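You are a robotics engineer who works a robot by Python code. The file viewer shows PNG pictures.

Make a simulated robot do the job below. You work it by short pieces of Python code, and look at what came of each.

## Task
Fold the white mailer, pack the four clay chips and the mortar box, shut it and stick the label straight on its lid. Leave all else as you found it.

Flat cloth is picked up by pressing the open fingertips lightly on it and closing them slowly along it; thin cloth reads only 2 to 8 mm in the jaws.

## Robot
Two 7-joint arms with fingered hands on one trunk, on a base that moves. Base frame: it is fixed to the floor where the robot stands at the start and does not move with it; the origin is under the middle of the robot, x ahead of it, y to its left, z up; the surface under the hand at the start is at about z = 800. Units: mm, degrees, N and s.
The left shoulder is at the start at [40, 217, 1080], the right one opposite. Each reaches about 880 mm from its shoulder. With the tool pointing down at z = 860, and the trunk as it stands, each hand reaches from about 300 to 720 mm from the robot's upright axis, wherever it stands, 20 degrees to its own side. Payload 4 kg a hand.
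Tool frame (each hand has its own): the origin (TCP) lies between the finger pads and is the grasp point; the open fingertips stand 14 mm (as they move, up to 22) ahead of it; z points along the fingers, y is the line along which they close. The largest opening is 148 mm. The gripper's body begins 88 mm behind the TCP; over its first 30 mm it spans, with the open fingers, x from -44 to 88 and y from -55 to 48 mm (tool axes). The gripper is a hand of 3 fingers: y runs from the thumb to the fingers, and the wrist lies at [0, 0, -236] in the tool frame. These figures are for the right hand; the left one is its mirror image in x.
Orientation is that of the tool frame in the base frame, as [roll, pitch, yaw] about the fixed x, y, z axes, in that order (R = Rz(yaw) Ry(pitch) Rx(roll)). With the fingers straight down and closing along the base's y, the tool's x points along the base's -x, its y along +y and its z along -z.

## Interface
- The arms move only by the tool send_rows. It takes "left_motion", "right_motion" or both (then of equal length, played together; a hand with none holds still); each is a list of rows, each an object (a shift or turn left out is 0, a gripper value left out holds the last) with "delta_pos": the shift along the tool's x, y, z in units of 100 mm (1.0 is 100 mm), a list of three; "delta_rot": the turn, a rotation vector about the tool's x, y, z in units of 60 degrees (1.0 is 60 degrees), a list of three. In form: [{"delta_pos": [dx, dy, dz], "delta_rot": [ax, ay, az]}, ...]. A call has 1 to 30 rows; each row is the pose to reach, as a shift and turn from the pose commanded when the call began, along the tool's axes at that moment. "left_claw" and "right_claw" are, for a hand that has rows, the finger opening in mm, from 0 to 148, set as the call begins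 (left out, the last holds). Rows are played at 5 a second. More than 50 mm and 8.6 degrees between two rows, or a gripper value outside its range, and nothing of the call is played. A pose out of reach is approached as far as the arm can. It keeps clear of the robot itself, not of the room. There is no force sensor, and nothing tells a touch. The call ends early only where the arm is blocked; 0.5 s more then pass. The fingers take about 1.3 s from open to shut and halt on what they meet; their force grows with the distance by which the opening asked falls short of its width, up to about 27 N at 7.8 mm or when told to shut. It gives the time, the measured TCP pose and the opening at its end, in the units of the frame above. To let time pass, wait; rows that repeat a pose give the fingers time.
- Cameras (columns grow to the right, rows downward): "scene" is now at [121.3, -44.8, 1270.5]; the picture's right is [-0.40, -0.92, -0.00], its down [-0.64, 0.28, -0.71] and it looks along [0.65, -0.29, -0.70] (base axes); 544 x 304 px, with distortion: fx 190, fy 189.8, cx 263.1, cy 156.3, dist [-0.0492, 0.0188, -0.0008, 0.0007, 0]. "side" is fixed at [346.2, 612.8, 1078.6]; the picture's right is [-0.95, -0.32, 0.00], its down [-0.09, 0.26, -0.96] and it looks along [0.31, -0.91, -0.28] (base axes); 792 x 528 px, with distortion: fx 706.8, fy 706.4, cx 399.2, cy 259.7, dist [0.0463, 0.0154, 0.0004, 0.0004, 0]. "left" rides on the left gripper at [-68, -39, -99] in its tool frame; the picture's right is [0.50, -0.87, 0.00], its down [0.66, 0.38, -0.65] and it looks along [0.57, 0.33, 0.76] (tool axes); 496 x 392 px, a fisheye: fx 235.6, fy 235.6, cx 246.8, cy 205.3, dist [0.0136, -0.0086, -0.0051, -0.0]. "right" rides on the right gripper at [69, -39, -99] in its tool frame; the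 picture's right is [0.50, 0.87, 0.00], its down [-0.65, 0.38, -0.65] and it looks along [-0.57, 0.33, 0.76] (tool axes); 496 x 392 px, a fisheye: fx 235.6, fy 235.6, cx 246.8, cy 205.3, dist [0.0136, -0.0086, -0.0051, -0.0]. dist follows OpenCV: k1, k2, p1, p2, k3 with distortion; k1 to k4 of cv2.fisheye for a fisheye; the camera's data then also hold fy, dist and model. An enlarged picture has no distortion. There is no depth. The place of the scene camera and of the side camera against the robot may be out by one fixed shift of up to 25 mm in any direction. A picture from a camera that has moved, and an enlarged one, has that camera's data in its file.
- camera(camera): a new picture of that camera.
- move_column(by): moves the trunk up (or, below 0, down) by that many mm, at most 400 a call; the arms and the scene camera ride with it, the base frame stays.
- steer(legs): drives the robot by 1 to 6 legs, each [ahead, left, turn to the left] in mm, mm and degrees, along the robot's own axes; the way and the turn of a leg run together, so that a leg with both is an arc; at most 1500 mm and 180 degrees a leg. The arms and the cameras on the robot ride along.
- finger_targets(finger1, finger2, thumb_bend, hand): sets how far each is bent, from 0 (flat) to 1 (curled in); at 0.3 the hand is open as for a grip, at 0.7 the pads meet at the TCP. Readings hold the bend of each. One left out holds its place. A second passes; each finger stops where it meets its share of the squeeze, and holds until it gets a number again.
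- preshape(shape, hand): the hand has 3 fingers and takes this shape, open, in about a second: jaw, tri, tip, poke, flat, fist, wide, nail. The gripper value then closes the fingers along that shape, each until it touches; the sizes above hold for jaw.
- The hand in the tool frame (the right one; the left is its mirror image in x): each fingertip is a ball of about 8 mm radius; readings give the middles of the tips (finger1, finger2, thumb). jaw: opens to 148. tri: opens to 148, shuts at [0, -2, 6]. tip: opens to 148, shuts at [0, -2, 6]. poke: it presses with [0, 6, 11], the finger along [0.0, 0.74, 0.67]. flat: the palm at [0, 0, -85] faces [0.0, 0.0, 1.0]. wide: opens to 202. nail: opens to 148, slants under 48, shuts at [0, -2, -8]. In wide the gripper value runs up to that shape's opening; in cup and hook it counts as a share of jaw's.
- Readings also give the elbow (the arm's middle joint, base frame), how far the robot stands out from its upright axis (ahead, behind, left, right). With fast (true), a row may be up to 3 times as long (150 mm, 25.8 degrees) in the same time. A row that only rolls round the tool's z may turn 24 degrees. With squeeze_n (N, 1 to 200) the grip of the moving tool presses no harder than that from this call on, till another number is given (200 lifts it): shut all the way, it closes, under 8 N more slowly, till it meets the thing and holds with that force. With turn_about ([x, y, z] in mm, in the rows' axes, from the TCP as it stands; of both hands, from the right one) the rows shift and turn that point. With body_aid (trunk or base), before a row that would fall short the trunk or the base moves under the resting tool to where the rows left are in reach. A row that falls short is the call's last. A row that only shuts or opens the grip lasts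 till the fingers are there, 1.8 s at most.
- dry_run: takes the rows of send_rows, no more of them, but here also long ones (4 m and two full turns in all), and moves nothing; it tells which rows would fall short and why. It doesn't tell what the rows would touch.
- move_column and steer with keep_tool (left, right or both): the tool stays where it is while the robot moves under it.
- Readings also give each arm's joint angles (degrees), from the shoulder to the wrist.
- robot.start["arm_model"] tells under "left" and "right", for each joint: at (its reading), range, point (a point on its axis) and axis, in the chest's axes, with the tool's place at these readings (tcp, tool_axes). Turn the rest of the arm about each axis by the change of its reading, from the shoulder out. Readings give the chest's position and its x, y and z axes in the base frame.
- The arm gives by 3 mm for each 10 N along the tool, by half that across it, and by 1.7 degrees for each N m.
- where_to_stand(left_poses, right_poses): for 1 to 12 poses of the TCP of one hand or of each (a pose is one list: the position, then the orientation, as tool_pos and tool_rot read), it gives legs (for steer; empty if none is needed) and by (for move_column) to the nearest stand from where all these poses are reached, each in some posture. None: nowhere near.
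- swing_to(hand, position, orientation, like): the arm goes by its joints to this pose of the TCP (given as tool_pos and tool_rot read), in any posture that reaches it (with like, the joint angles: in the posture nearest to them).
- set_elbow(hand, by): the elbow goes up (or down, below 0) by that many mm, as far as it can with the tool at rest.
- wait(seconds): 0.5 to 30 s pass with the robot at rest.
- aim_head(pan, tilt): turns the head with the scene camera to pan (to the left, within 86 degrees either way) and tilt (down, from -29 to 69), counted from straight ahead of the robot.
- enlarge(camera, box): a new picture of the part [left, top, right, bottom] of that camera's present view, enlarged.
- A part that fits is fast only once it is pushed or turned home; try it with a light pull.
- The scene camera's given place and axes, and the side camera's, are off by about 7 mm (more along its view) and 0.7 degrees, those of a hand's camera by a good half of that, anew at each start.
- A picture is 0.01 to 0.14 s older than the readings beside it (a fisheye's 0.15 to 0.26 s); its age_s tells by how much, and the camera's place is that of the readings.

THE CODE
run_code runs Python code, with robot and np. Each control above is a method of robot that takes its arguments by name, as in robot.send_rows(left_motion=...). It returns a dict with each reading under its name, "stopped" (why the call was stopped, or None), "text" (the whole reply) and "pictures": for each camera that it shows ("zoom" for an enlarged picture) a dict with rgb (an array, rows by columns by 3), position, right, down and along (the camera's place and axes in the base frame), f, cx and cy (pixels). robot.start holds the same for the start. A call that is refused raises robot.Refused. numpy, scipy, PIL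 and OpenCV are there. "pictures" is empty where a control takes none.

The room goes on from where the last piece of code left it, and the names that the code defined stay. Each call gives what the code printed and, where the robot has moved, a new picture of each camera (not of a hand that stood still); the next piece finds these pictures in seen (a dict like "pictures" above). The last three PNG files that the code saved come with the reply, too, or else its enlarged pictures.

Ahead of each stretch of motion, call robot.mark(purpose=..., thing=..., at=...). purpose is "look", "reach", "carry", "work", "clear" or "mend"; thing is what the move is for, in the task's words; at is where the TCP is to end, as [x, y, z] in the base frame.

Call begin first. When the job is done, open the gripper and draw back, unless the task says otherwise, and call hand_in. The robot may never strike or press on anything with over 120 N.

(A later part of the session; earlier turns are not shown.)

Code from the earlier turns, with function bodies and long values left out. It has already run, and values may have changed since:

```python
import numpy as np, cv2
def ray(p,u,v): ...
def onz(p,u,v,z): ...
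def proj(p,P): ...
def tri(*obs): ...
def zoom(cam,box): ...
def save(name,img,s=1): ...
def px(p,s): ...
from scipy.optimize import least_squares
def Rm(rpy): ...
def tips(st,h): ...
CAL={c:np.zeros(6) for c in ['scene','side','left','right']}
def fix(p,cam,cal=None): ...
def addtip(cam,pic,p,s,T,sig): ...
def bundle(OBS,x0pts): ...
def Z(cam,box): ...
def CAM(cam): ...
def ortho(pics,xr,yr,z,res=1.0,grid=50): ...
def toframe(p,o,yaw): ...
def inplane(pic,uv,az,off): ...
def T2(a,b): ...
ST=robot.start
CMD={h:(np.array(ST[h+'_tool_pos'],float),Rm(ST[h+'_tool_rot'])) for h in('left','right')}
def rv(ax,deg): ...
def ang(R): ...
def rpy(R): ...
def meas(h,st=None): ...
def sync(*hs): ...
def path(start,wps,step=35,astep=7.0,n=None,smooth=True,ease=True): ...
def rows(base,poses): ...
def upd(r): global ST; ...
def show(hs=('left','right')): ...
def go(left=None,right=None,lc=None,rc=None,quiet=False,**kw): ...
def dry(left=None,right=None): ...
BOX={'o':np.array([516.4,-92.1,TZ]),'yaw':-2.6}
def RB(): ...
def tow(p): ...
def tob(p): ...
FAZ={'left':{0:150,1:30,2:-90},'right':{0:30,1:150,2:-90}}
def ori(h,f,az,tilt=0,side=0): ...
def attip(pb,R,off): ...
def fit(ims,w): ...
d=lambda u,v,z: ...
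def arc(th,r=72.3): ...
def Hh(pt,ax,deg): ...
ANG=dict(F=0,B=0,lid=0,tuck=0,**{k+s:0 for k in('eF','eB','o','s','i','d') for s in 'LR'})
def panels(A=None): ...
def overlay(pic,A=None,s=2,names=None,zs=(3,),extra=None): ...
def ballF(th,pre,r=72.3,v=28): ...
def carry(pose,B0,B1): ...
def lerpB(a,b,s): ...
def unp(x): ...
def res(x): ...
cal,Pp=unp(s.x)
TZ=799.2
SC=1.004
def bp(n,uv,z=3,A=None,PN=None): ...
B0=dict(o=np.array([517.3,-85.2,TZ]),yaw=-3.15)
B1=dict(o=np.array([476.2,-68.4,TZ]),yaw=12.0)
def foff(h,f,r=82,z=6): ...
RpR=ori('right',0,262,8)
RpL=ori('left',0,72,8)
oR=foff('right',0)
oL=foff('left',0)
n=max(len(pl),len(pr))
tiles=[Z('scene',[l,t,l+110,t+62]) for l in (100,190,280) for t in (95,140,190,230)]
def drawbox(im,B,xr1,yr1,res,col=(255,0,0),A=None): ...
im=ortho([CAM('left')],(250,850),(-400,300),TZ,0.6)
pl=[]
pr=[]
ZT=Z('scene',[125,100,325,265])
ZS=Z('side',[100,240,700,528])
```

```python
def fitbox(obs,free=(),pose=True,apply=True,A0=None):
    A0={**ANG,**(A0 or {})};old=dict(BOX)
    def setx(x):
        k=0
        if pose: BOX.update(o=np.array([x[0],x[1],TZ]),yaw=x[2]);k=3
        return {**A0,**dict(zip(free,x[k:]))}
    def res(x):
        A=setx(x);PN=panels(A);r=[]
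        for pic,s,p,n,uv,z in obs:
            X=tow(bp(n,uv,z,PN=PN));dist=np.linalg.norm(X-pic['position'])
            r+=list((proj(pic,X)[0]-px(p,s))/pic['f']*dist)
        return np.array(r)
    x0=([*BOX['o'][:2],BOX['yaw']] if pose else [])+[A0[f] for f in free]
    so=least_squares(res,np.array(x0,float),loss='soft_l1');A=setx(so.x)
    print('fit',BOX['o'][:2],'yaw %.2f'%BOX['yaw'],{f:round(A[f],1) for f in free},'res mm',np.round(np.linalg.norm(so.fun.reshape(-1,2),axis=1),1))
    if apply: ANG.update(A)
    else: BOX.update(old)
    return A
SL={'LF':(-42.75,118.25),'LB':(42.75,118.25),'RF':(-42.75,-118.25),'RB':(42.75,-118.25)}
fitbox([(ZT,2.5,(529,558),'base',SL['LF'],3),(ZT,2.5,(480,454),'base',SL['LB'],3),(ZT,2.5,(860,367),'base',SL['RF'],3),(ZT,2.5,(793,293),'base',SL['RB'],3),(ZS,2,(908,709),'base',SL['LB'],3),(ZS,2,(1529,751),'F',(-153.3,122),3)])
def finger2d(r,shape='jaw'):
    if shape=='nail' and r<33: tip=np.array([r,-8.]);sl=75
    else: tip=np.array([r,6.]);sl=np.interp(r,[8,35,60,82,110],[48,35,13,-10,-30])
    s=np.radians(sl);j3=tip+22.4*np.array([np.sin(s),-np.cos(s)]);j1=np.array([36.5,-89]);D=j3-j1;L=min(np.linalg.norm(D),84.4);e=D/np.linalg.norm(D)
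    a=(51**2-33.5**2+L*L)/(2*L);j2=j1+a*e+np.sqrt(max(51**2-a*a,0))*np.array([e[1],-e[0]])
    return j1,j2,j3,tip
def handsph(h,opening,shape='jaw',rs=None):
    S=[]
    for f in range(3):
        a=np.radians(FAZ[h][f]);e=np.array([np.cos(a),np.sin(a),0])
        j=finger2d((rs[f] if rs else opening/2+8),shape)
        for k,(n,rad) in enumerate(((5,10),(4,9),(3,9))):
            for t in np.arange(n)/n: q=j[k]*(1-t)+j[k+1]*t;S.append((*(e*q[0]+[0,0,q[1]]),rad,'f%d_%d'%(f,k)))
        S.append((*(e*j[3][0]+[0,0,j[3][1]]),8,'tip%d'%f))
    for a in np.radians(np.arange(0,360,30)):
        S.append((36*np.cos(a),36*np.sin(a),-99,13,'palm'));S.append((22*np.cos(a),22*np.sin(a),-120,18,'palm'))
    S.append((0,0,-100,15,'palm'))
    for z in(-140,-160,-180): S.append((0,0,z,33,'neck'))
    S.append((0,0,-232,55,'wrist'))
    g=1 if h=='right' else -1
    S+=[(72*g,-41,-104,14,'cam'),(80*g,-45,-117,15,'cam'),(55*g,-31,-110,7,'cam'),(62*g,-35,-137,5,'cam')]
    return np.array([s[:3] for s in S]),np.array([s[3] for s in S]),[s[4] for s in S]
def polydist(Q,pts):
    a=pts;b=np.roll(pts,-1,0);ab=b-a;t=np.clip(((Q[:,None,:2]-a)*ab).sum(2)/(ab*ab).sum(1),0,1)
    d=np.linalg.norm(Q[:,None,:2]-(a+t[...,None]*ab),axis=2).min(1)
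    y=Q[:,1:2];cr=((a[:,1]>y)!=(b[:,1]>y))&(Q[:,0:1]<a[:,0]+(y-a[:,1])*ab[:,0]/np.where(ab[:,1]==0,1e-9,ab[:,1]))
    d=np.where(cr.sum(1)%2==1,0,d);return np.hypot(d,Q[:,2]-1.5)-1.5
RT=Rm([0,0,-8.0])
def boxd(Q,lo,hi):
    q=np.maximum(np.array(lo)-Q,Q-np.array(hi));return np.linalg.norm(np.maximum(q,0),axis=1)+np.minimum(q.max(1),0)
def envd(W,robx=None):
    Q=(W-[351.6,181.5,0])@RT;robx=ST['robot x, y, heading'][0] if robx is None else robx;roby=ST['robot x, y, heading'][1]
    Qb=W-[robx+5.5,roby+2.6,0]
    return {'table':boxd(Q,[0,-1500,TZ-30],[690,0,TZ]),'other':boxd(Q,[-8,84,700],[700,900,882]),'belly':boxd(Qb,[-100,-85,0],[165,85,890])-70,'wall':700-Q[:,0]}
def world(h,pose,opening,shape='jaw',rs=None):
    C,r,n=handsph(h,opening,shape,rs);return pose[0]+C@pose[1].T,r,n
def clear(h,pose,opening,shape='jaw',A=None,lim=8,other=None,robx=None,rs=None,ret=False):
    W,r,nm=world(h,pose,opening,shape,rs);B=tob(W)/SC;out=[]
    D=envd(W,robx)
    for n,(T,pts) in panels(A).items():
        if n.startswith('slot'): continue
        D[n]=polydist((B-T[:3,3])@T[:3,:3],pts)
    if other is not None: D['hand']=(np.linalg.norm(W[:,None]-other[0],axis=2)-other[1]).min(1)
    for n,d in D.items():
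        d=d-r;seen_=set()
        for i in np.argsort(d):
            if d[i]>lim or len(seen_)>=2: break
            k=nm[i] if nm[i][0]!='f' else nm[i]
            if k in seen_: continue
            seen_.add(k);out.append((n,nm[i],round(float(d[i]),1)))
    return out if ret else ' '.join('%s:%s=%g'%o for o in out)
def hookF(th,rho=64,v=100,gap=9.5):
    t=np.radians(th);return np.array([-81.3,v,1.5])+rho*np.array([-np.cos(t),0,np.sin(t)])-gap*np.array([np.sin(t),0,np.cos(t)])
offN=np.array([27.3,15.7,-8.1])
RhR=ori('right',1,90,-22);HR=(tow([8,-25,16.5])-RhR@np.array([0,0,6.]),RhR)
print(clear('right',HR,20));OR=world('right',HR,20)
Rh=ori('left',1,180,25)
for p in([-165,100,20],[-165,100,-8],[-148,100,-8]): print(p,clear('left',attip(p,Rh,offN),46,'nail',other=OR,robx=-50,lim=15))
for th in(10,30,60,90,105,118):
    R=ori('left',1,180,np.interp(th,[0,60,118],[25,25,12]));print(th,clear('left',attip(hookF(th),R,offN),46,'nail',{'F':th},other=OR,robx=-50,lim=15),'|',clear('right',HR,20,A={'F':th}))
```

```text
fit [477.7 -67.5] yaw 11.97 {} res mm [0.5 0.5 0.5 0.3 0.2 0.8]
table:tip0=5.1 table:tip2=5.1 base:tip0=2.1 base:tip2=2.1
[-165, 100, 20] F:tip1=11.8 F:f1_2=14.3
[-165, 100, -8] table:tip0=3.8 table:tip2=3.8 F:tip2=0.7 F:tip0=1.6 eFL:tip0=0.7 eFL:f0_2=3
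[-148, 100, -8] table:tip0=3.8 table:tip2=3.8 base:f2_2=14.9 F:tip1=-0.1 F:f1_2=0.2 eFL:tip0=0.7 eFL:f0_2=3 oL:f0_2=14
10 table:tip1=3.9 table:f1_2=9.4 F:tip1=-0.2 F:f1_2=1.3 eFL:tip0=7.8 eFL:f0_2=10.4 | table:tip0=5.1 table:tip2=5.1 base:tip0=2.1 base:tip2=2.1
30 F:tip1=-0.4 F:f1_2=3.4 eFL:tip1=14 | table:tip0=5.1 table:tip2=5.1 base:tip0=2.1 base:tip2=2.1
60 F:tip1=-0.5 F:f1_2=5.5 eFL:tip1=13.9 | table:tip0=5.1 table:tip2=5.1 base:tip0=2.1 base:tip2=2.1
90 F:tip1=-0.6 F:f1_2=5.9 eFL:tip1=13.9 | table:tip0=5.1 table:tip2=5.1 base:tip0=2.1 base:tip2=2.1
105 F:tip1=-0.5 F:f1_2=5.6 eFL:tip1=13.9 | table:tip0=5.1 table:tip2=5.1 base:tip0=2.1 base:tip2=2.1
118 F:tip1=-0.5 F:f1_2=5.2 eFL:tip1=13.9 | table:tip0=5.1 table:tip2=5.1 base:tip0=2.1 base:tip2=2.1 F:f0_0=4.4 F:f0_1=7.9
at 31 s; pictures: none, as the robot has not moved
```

```python
Rh=ori('left',1,180,28);RhR=ori('right',1,90,-22)
def holdR(z,u=18,v=-22,R=None): 
    R=RhR if R is None else R;return (tow([u,v,z])-R@np.array([0,0,6.]),R)
sh=np.array([45,0,0.])
a=attip([-168,100,30],Rh,offN);b=holdR(40)
pl=path(CMD['left'],[(CMD['left'][0]+[2,-4,30],CMD['left'][1]),(a[0]+sh+[30,45,22],ori('left',1,180,16)),(a[0]+sh,Rh)],step=32)
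pr=path(CMD['right'],[(CMD['right'][0]+[0,-3,22],CMD['right'][1]),(b[0]+sh,RhR)],n=len(pl));n=max(len(pl),len(pr))
dry(pl,pr)
robot.mark(purpose='reach',thing='white mailer (overhanging front wall)',at=a[0].tolist())
go(pl,pr,lc=46,rc=20)
def steer(legs,**kw):
    e={h:(CMD[h][0]-meas(h)[0],CMD[h][1]@meas(h)[1].T) for h in CMD}
    r=upd(robot.steer(legs=legs,**kw));print('steer',r['stopped'],ST['robot x, y, heading'],ST['t'])
    for h in CMD: p,R=meas(h);CMD[h]=(p+e[h][0],e[h][1]@R)
    return r
r=steer([[-45,0,0]]);show()
ZT=Z('scene',[125,100,325,265]);save('a.png',overlay(ZT,s=2.5))
ZS=Z('side',[300,240,792,528]);save('b.png',overlay(ZS,extra=list(tips(ST,'left'))+list(tips(ST,'right'))))
```

```text
every row is in reach
left fingertips at the last pose, as now bent (base frame): [[392.0, 79.0, 851.0], [300.0, -13.0, 794.0], [421.0, -60.0, 851.0]]
right fingertips at the last pose, as now bent (base frame): [[482.0, -136.0, 825.0], [528.0, -10.0, 871.0], [621.0, -107.0, 825.0]]
t 33.3
left pos [367.5   2.  837.2] err [-1.1 -0.1  0.4] aerr 0.3 open 37.8 q [98.4, 2.2, -104.9, 133.3, -151.5, 119.1, 43.8] 
   tips(box) [[-88.9, 111.1, 52.8], [-119.7, 90.6, 36.4], [-84.8, 66.3, 50.8]]
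right pos [544.8 -86.8 847.9] err [-0.6  0.6  3.1] aerr 0.3 open 69.4 q [75.3, 28.1, -66.7, 84.1, -123.8, 109.8, 36.1] 
   tips(box) [[-9.3, -68.6, 28.4], [61.6, -13.8, 50.6], [91.3, -46.7, 36.8]]
steer None [-47.8, 2.9, -0.0] 35.1
left pos [323.4   0.9 837.6] err [-1.1 -0.1  0.4] aerr 0.3 open 47.6 q [98.4, 2.3, -104.9, 133.2, -151.4, 119.0, 43.7] 
   tips(box) [[-127.1, 126.2, 52.8], [-168.2, 98.4, 30.7], [-126.7, 72.0, 52.5]]
right pos [502.5 -86.6 846.1] err [-0.6  0.6  3.1] aerr 0.3 open 26.1 q [75.0, 28.3, -66.4, 84.2, -123.7, 109.4, 36.0] 
   tips(box) [[-5.9, -35.5, 36.3], [20.9, -5.8, 48.3], [35.3, -29.9, 37.9]]
at 35 s; pictures: scene, right, left, side, a.png, b.png
```

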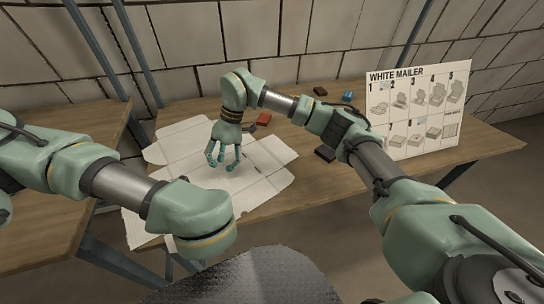

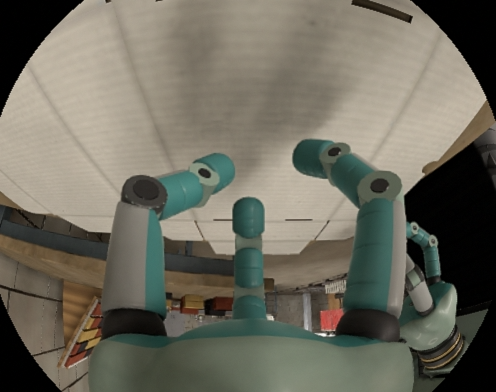

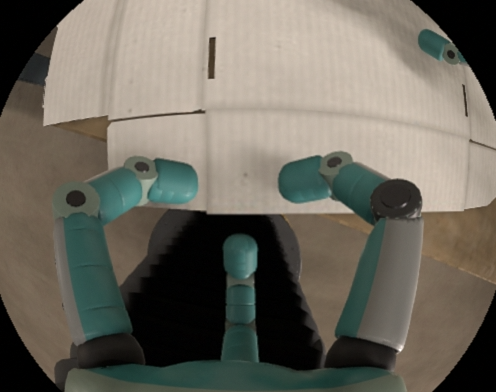

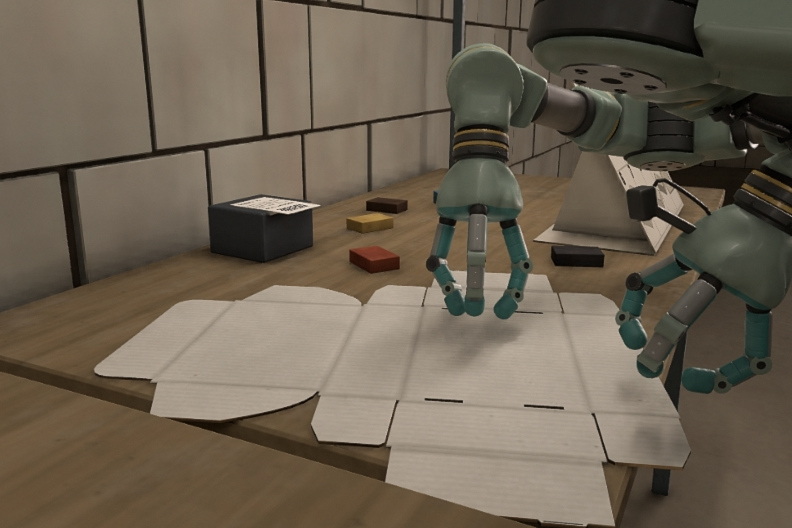

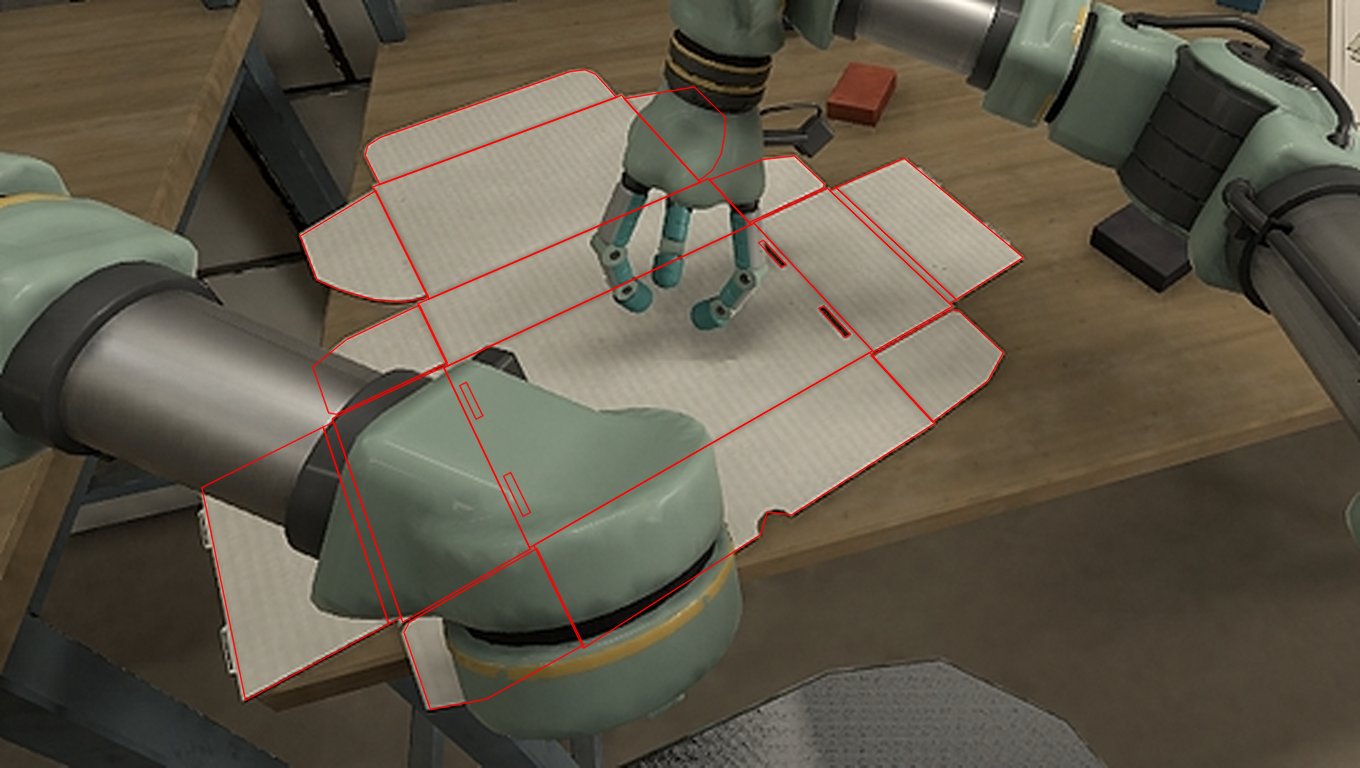

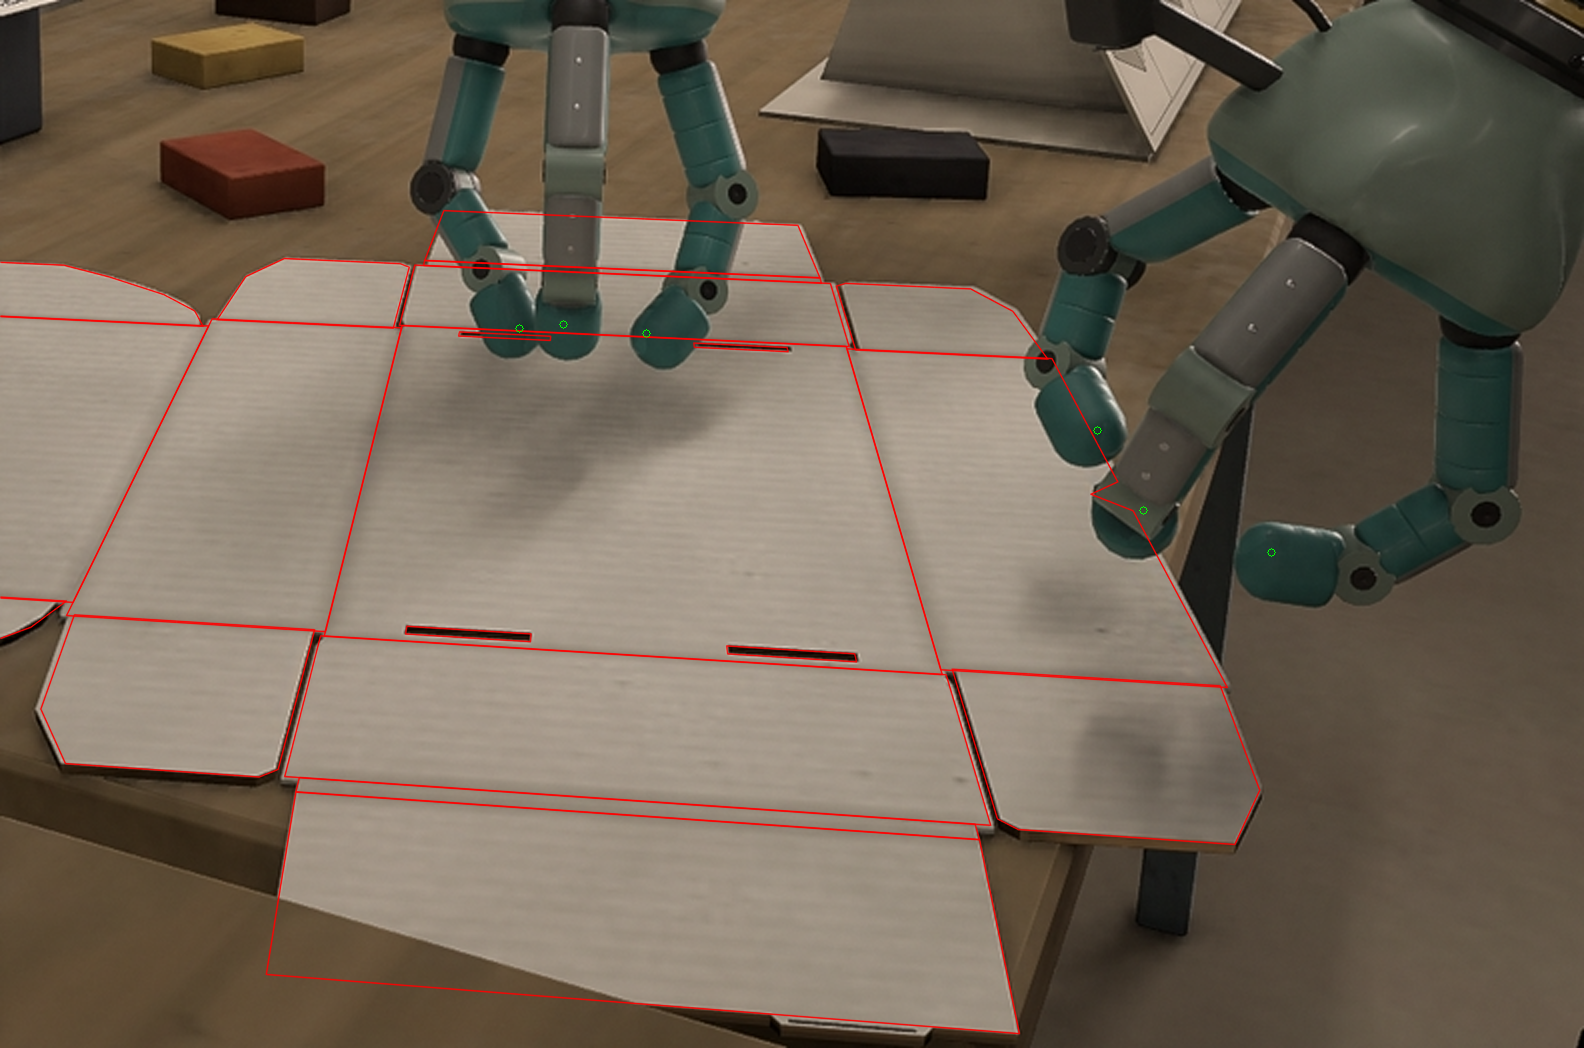

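```python
sync('left','right');print(ST['right_fingertips'],ST['left_fingertips'])
offN=np.array([27.5,15.8,-8.1])
pl=path(CMD['left'],[attip([-168,100,0],Rh,offN),attip([-162,100,-7.5],Rh,offN),attip([-147,100,-7.5],Rh,offN)],step=12)
pr=path(CMD['right'],[holdR(11.5)],n=len(pl)-1)
robot.mark(purpose='reach',thing='white mailer (overhanging front wall)',at=pl[-1][0].tolist())
go(pl,pr,rc=16)
pl=[attip(hookF(t),Rh,offN) for t in (3,8,14,21,28,35)]
robot.mark(purpose='work',thing='white mailer (fold the front wall up)',at=pl[-1][0].tolist())
go(pl);show(['right'])
ZS=Z('side',[300,240,792,528]);save('b.png',overlay(ZS,{'F':35}))
```

```text
[[25.9, 15.3, 5.5], [-15.3, 8.1, 5.5], [0.3, -17.5, 6.1]] [[-27.0, 15.9, -8.1], [27.3, 15.3, -8.0], [0.0, -31.1, -7.6]]
t 37.0
left pos [344.    8.8 798.8] err [-0.3  2.2 -0.6] aerr 0.3 open 47.6 q [98.1, 2.9, -113.4, 129.8, -151.9, 108.6, 48.0] 
   tips(box) [[-105.2, 129.6, 14.0], [-146.4, 101.9, -8.2], [-104.9, 75.4, 13.7]]
right pos [499.9 -87.7 821.3] err [-0.5 -0.3  5. ] aerr 0.5 open 15.9 q [72.3, 28.6, -66.6, 84.6, -124.6, 106.8, 36.4] 
   tips(box) [[4.1, -29.3, 13.5], [17.6, -8.0, 22.5], [29.9, -29.2, 14.5]]
t 38.8
left pos [350.3   9.4 835.7] err [-1.6  1.2 -1.7] aerr 0.5 open 48.6 q [102.3, 4.8, -109.1, 130.2, -146.7, 108.9, 44.6] 
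   tips(box) [[-99.0, 128.9, 50.8], [-141.4, 102.3, 26.8], [-98.7, 74.7, 50.7]]
right pos [499.3 -86.7 825.3] err [-1.1  0.7  9. ] aerr 0.6 open 15.9 q [72.7, 28.6, -66.5, 84.5, -124.5, 107.0, 36.2] 
   tips(box) [[4.5, -28.0, 18.5], [17.1, -6.9, 26.5], [30.5, -27.8, 17.8]]
at 39 s; pictures: scene, right, left, side, b.png
```

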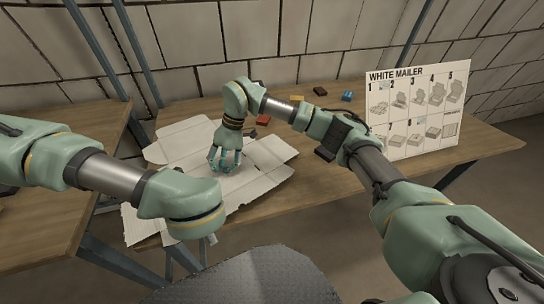

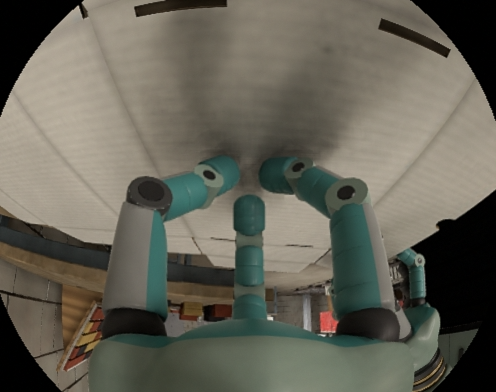

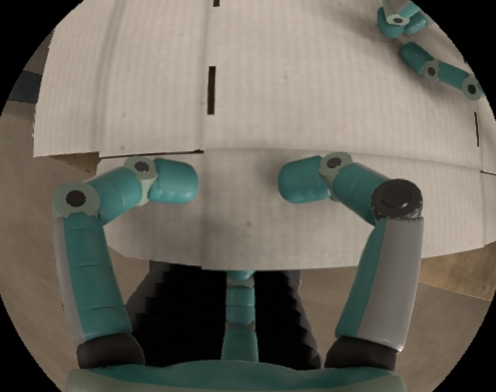

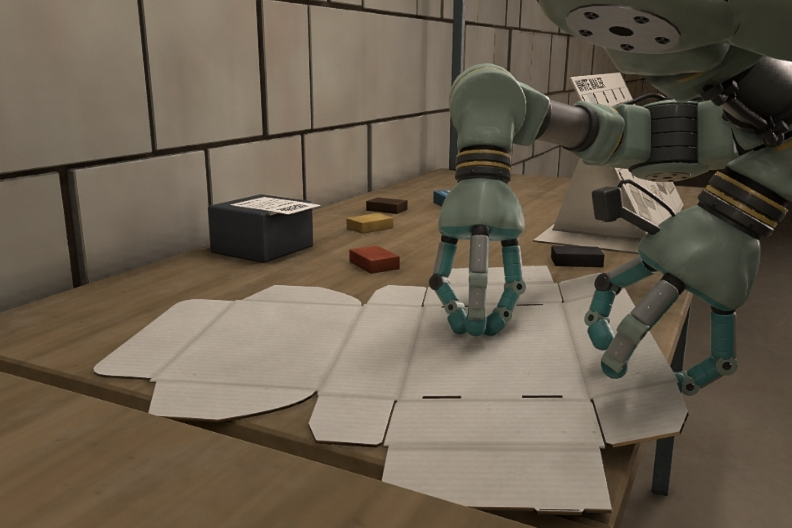

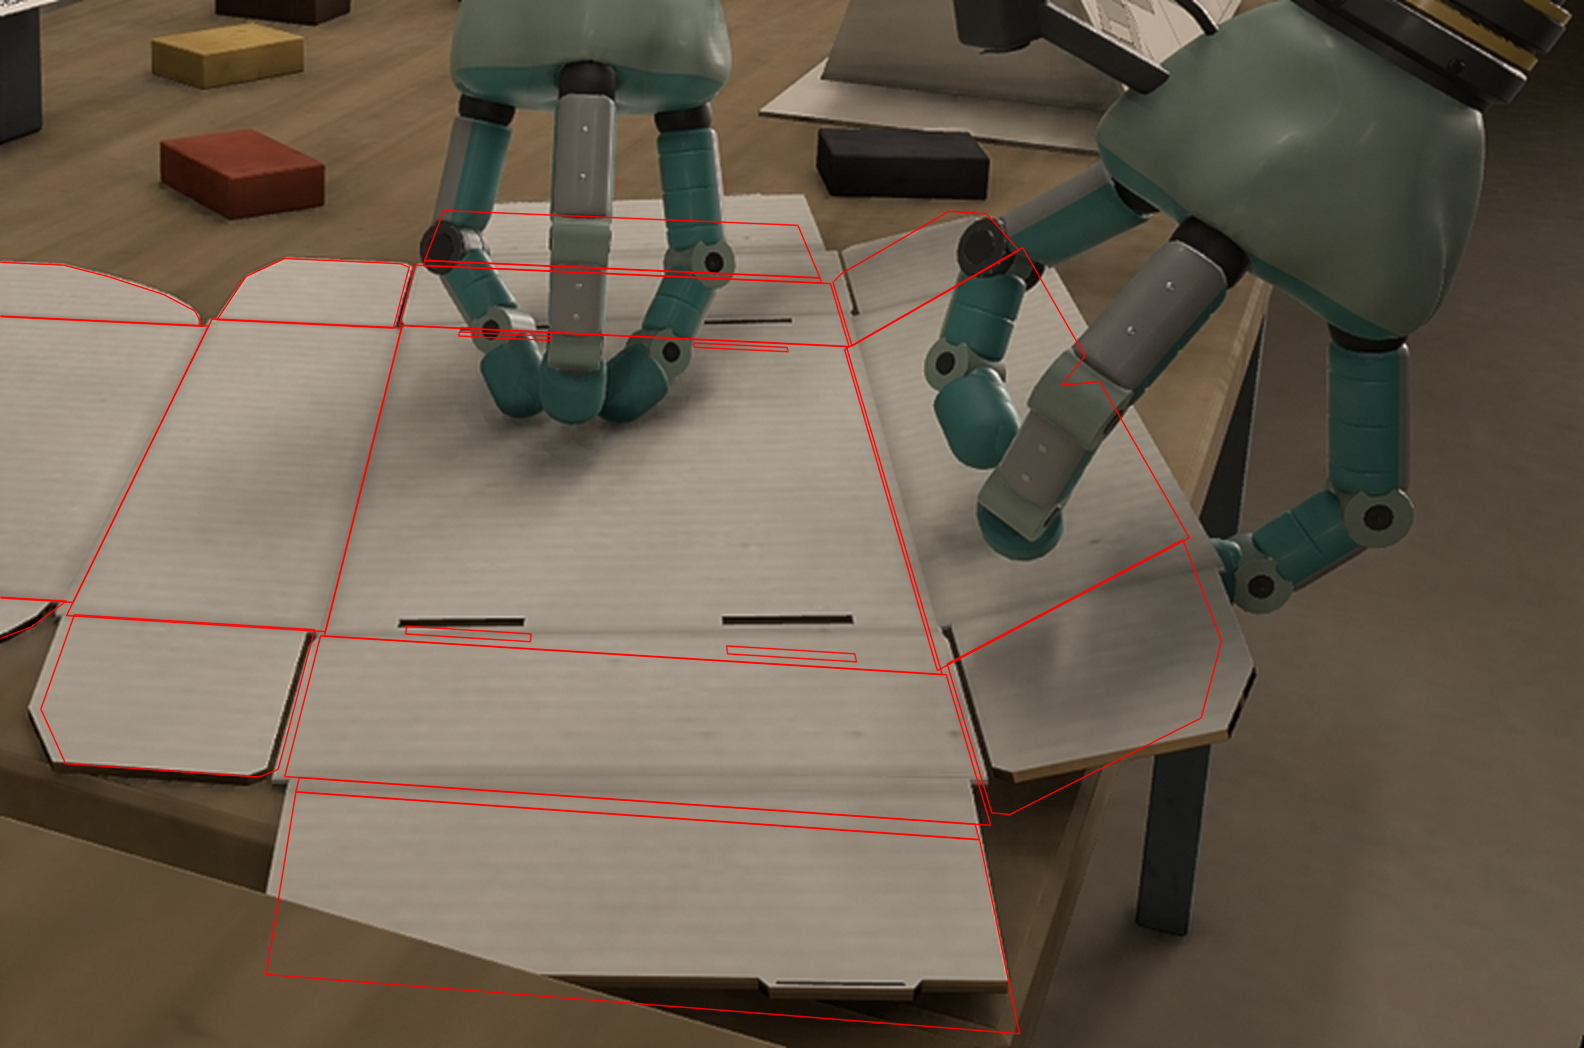

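```python
def RhF(t): return ori('left',1,180,np.interp(t,[35,120],[28,14]))
pl=[attip(hookF(t,rho=np.interp(t,[35,80],[64,61])),RhF(t),offN) for t in (40,47,55,63,71,79,87,95,102,108,113,116)]
pr=path(CMD['right'],[holdR(8.0)],n=3)
robot.mark(purpose='work',thing='white mailer (fold the front wall up)',at=pl[-1][0].tolist())
go(pl,pr);print(ST['left_fingertips'])
ZS=Z('side',[300,240,792,528]);save('b.png',overlay(ZS,{'F':116}))
```

```text
t 41.8
left pos [425.4  25.3 861.5] err [-1.9  1.2  1.6] aerr 0.4 open 47.1 q [101.7, 15.9, -102.2, 111.2, -127.2, 98.0, 17.7] 
   tips(box) [[-18.9, 128.8, 74.0], [-62.9, 100.9, 63.7], [-19.0, 74.6, 73.7]]
right pos [500.  -86.8 822. ] err [-0.4  0.6  9.2] aerr 0.9 open 15.4 q [72.3, 28.6, -66.5, 84.4, -124.6, 106.4, 36.2] 
   tips(box) [[4.2, -29.2, 13.3], [17.8, -7.2, 23.2], [31.7, -28.2, 13.8]]
[[-27.0, 15.9, -8.1], [26.0, 14.0, -9.3], [0.0, -31.1, -7.6]]
at 42 s; pictures: scene, right, left, side, b.png
```

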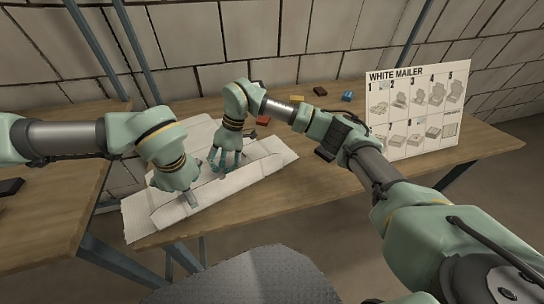

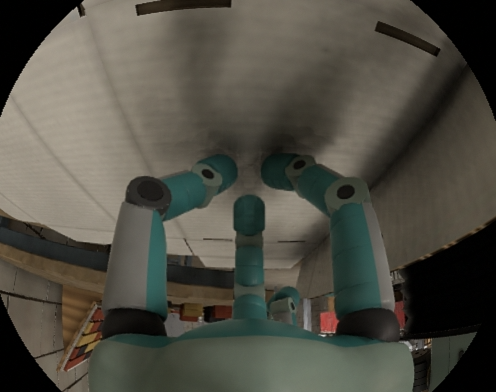

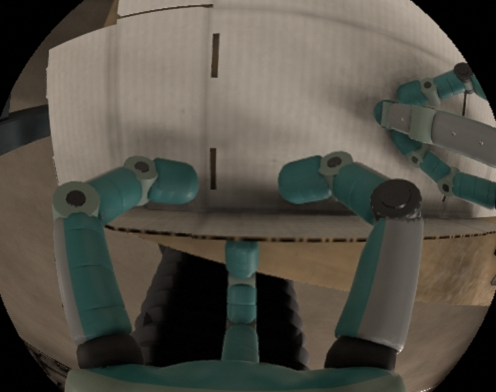

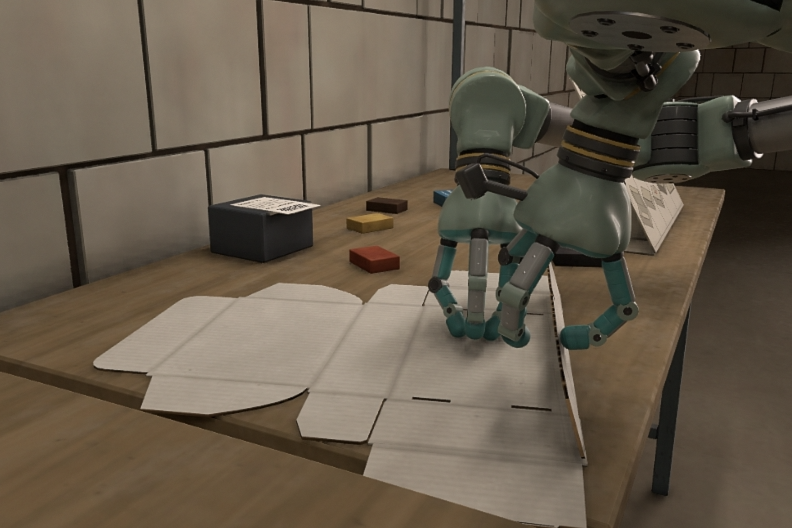

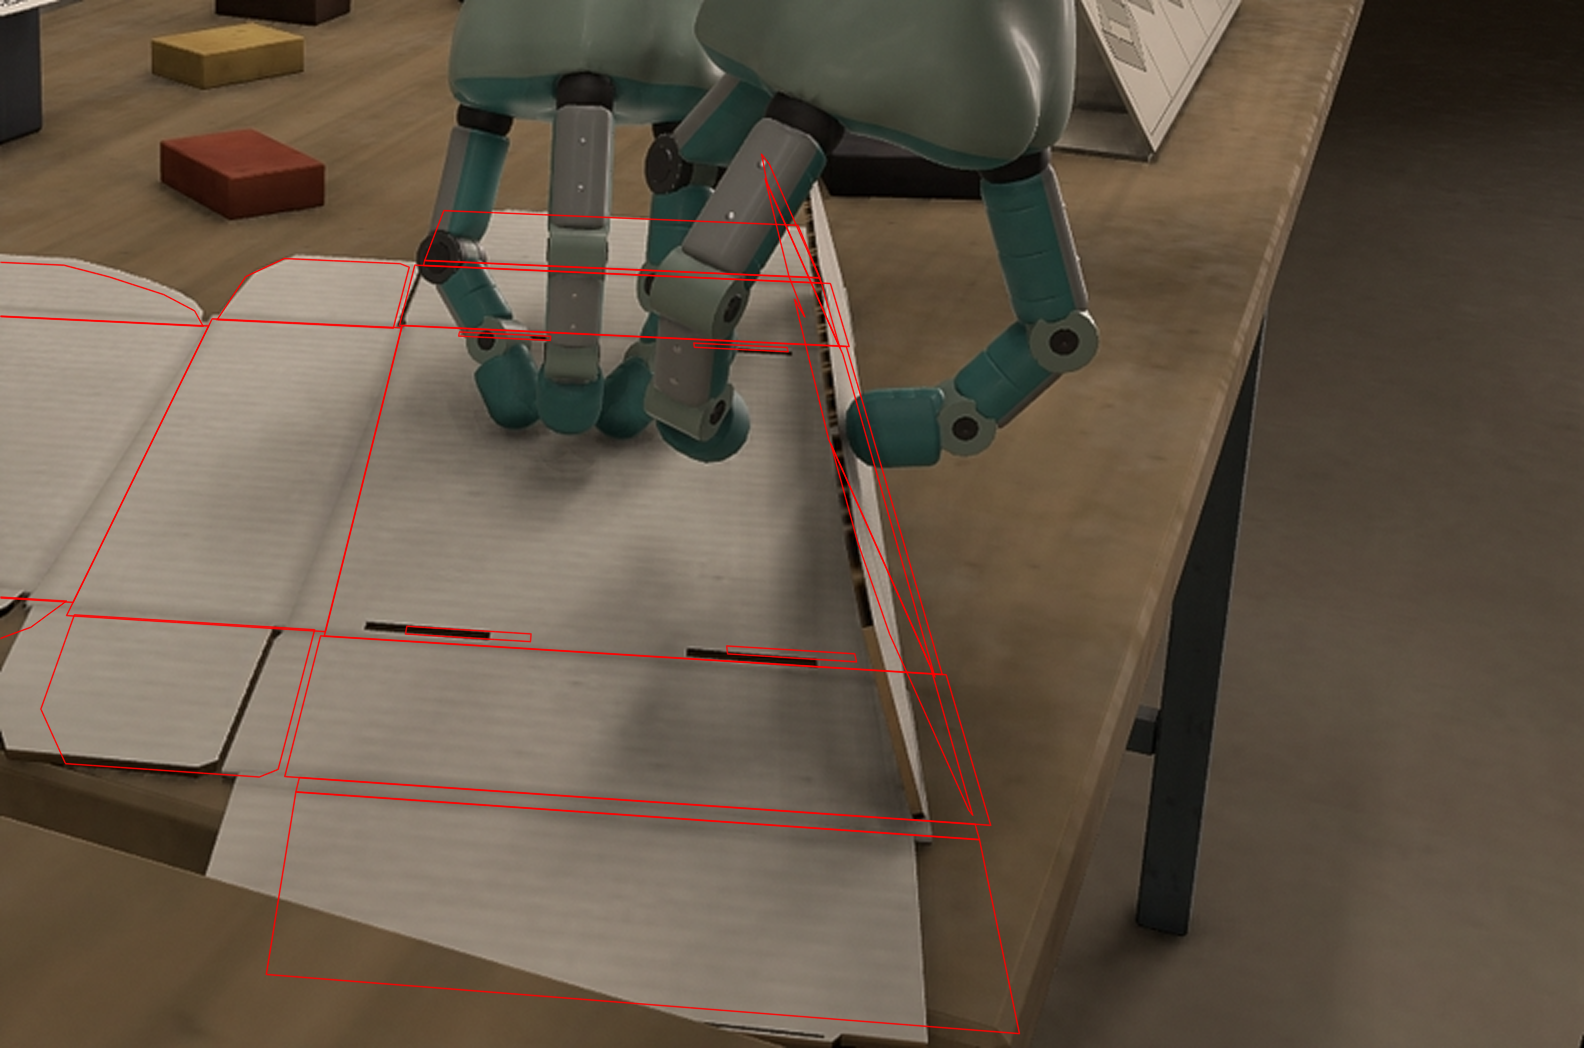

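```python
ZT=Z('scene',[115,100,325,255]);save('a.png',ZT,2.5)
ZS2=Z('side',[80,260,420,490]);save('b.png',ZS2,2)
ZR=CAM('right');save('c.png',np.hstack([cv2.resize(ZR['rgb'],None,fx=2,fy=2,interpolation=cv2.INTER_CUBIC),cv2.resize(CAM('left')['rgb'],None,fx=2,fy=2,interpolation=cv2.INTER_CUBIC)]))
```

```text
at 42 s; pictures: a.png, b.png, c.png
```

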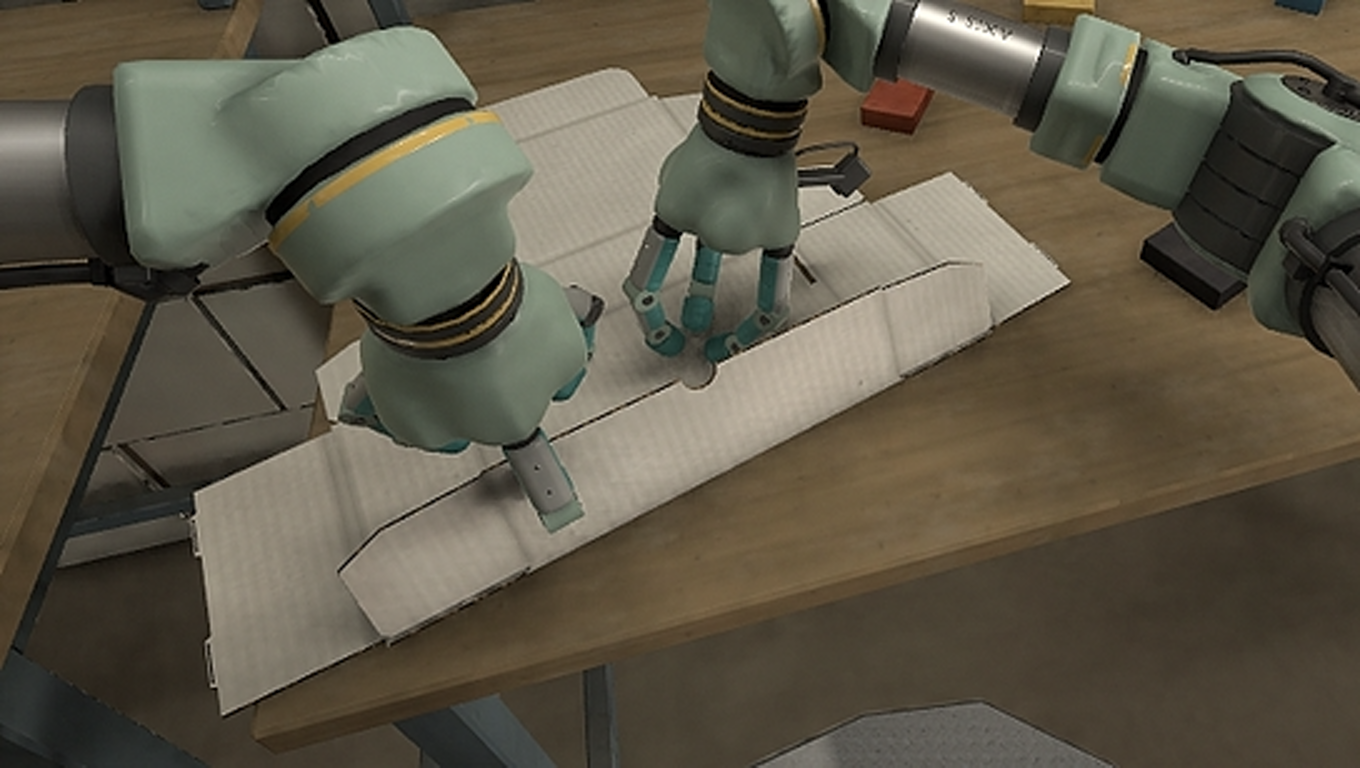

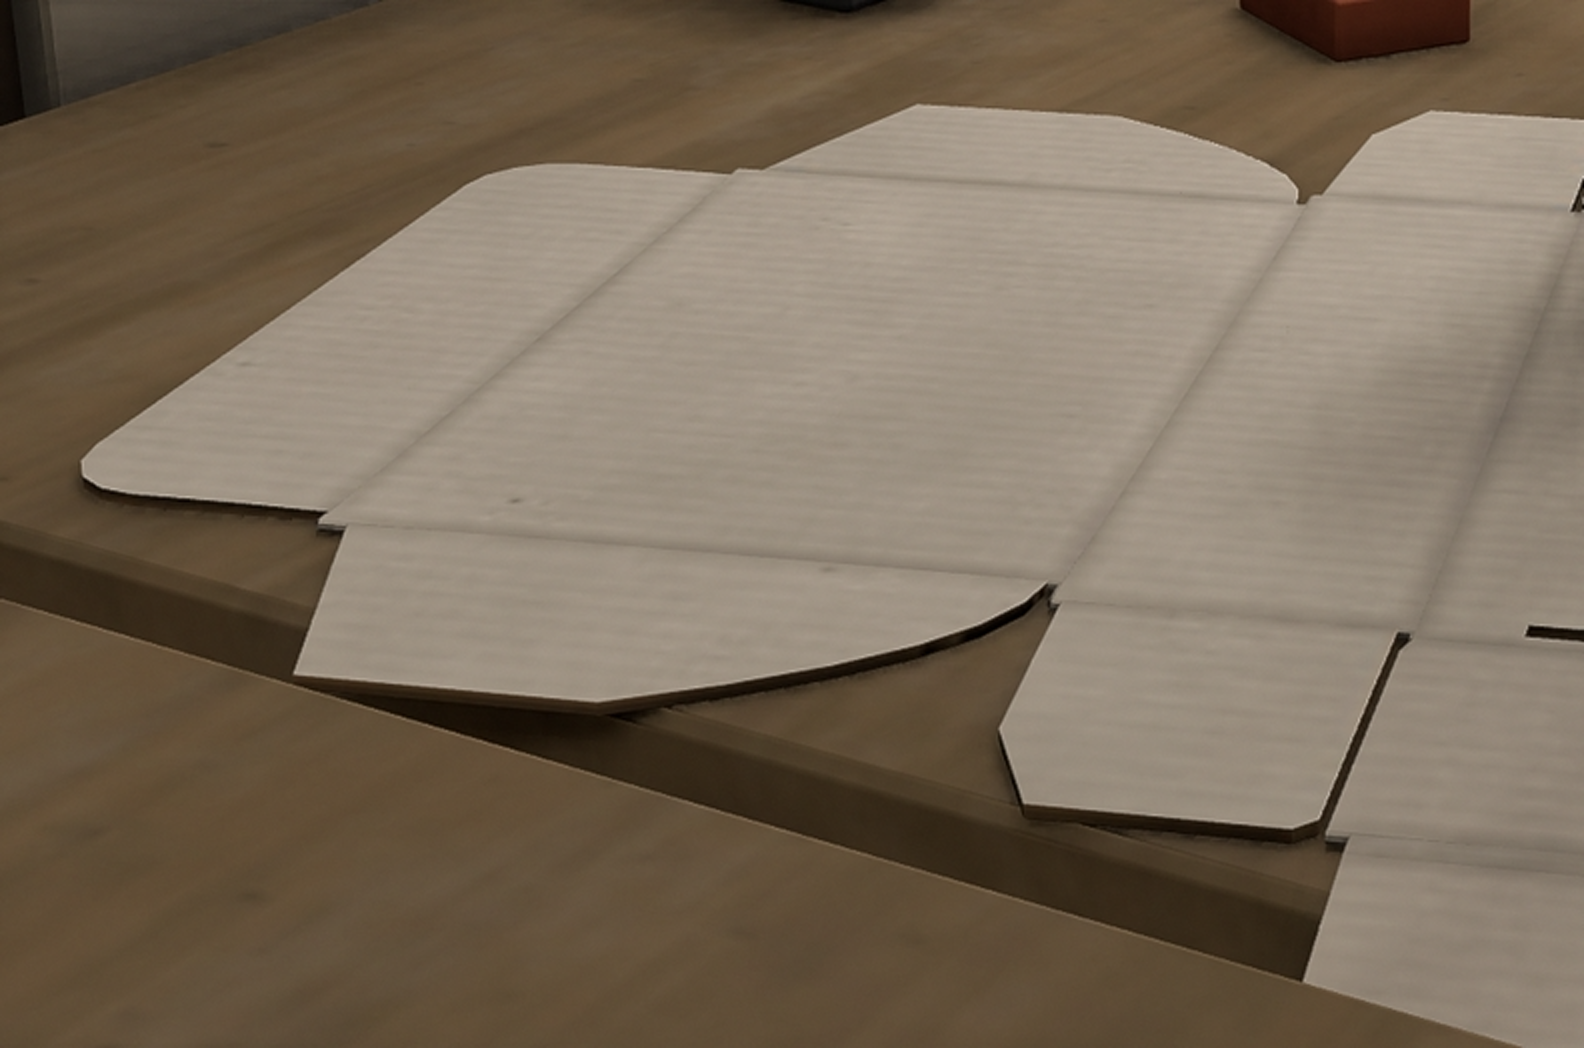

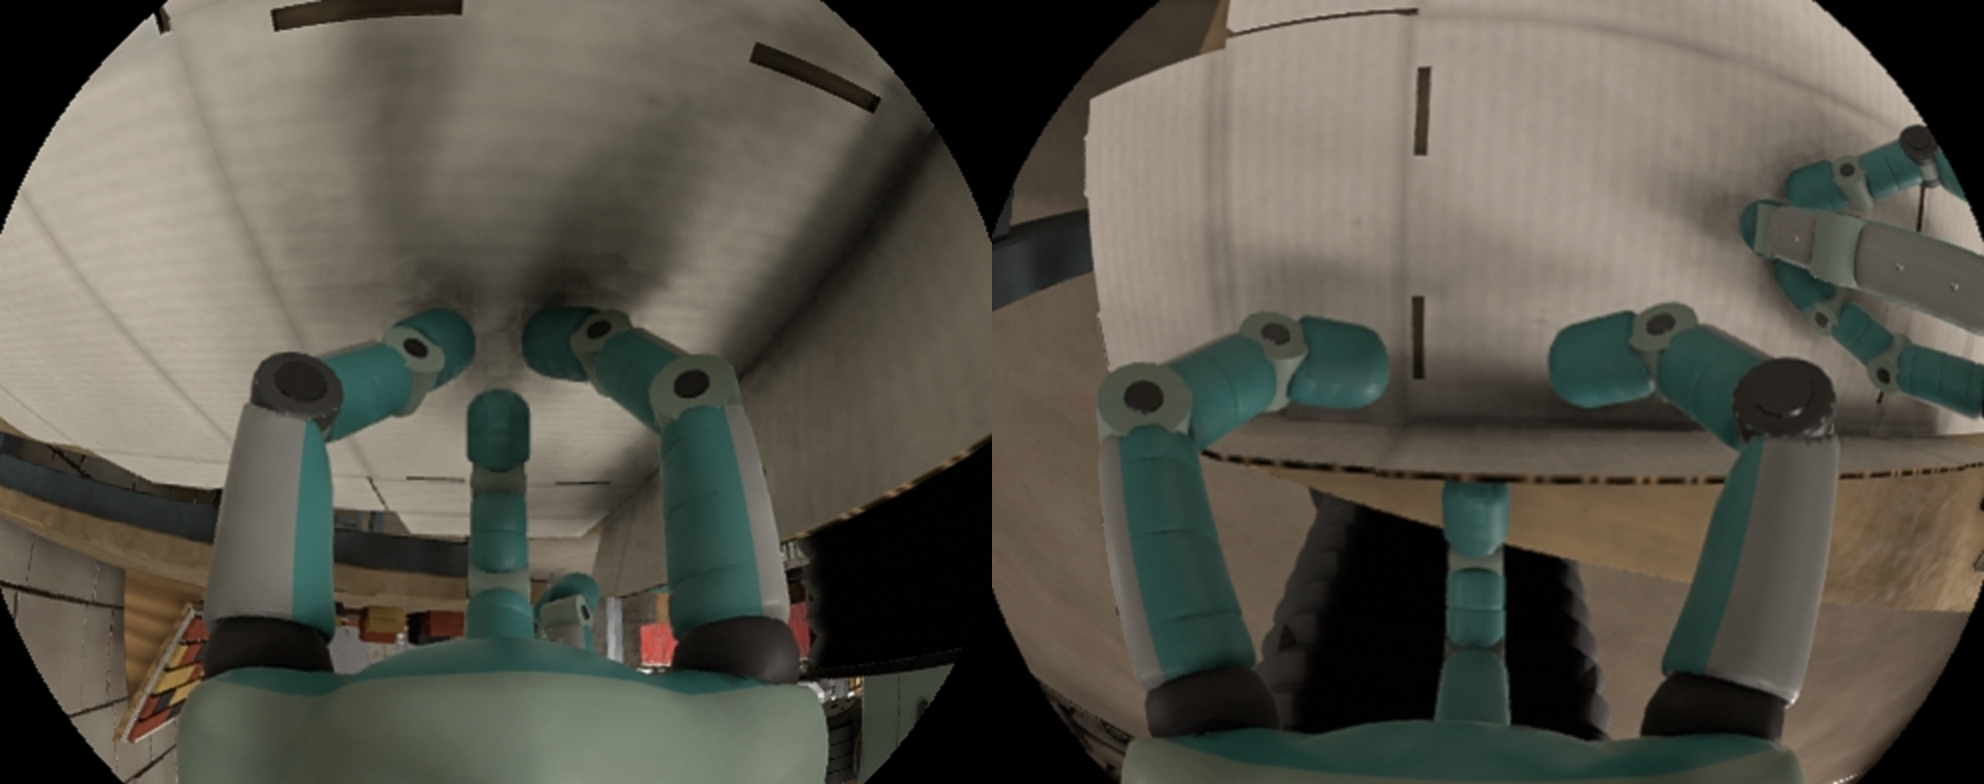

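```python
ANG['F']=105
fitbox([(ZT,2.5,(222,713),'iL',(-75.5,274.3),3),(ZT,2.5,(195,493),'iL',(75.5,274.3),3),(ZT,2.5,(1070,283),'iR',(-75.5,-274.3),3),(ZT,2.5,(950,172),'iR',(75.5,-274.3),3),
(ZT,2.5,(339,571),'eFL',(-136,198),0),(ZT,2.5,(380,530),'eFL',(-148,173),0),(ZT,2.5,(982,265),'eFR',(-136,-198),0),(ZT,2.5,(947,264),'eFR',(-148,-173),0),(ZT,2.5,(881,289),'F',(-153.3,-122),0),
(ZS,2,(427,630),'base',SL['LB'],3),(ZS,2,(752,657),'base',SL['LF'],3),(ZS,2,(866,627),'eFL',(-136,198),1.5),
(ZS2,2,(294,675),'dL',(281,177),3),(ZS2,2,(605,702),'dL',(221,177),3),(ZS2,2,(1023,804),'eBL',(135,198),3),(ZS2,2,(318,523),'lid',(309.5,114),3),(ZS2,2,(917,104),'dR',(281,-177),3)],free=['F','B','lid'])
show()
save('b.png',overlay(ZS))
```

```text
fit [482.8 -63.5] yaw 9.13 {'F': np.float64(107.0), 'B': np.float64(0.4), 'lid': np.float64(-0.7)} res mm [1.  1.7 0.8 0.6 1.1 0.3 0.4 1.2 0.9 0.8 1.5 0.4 1.3 0.2 0.2 2.1 0.9]
left pos [425.4  25.3 861.5] err [-1.9  1.2  1.6] aerr 0.4 open 47.1 q [101.7, 15.9, -102.2, 111.2, -127.2, 98.0, 17.7] 
   tips(box) [[-31.0, 124.7, 74.0], [-73.5, 94.6, 63.7], [-28.4, 70.5, 73.7]]
right pos [500.  -86.8 822. ] err [-0.4  0.6  9.2] aerr 0.9 open 15.4 q [72.3, 28.6, -66.5, 84.4, -124.6, 106.4, 36.2] 
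   tips(box) [[0.0, -32.0, 13.3], [12.5, -9.3, 23.2], [27.4, -29.7, 13.8]]
at 42 s; pictures: b.png
```

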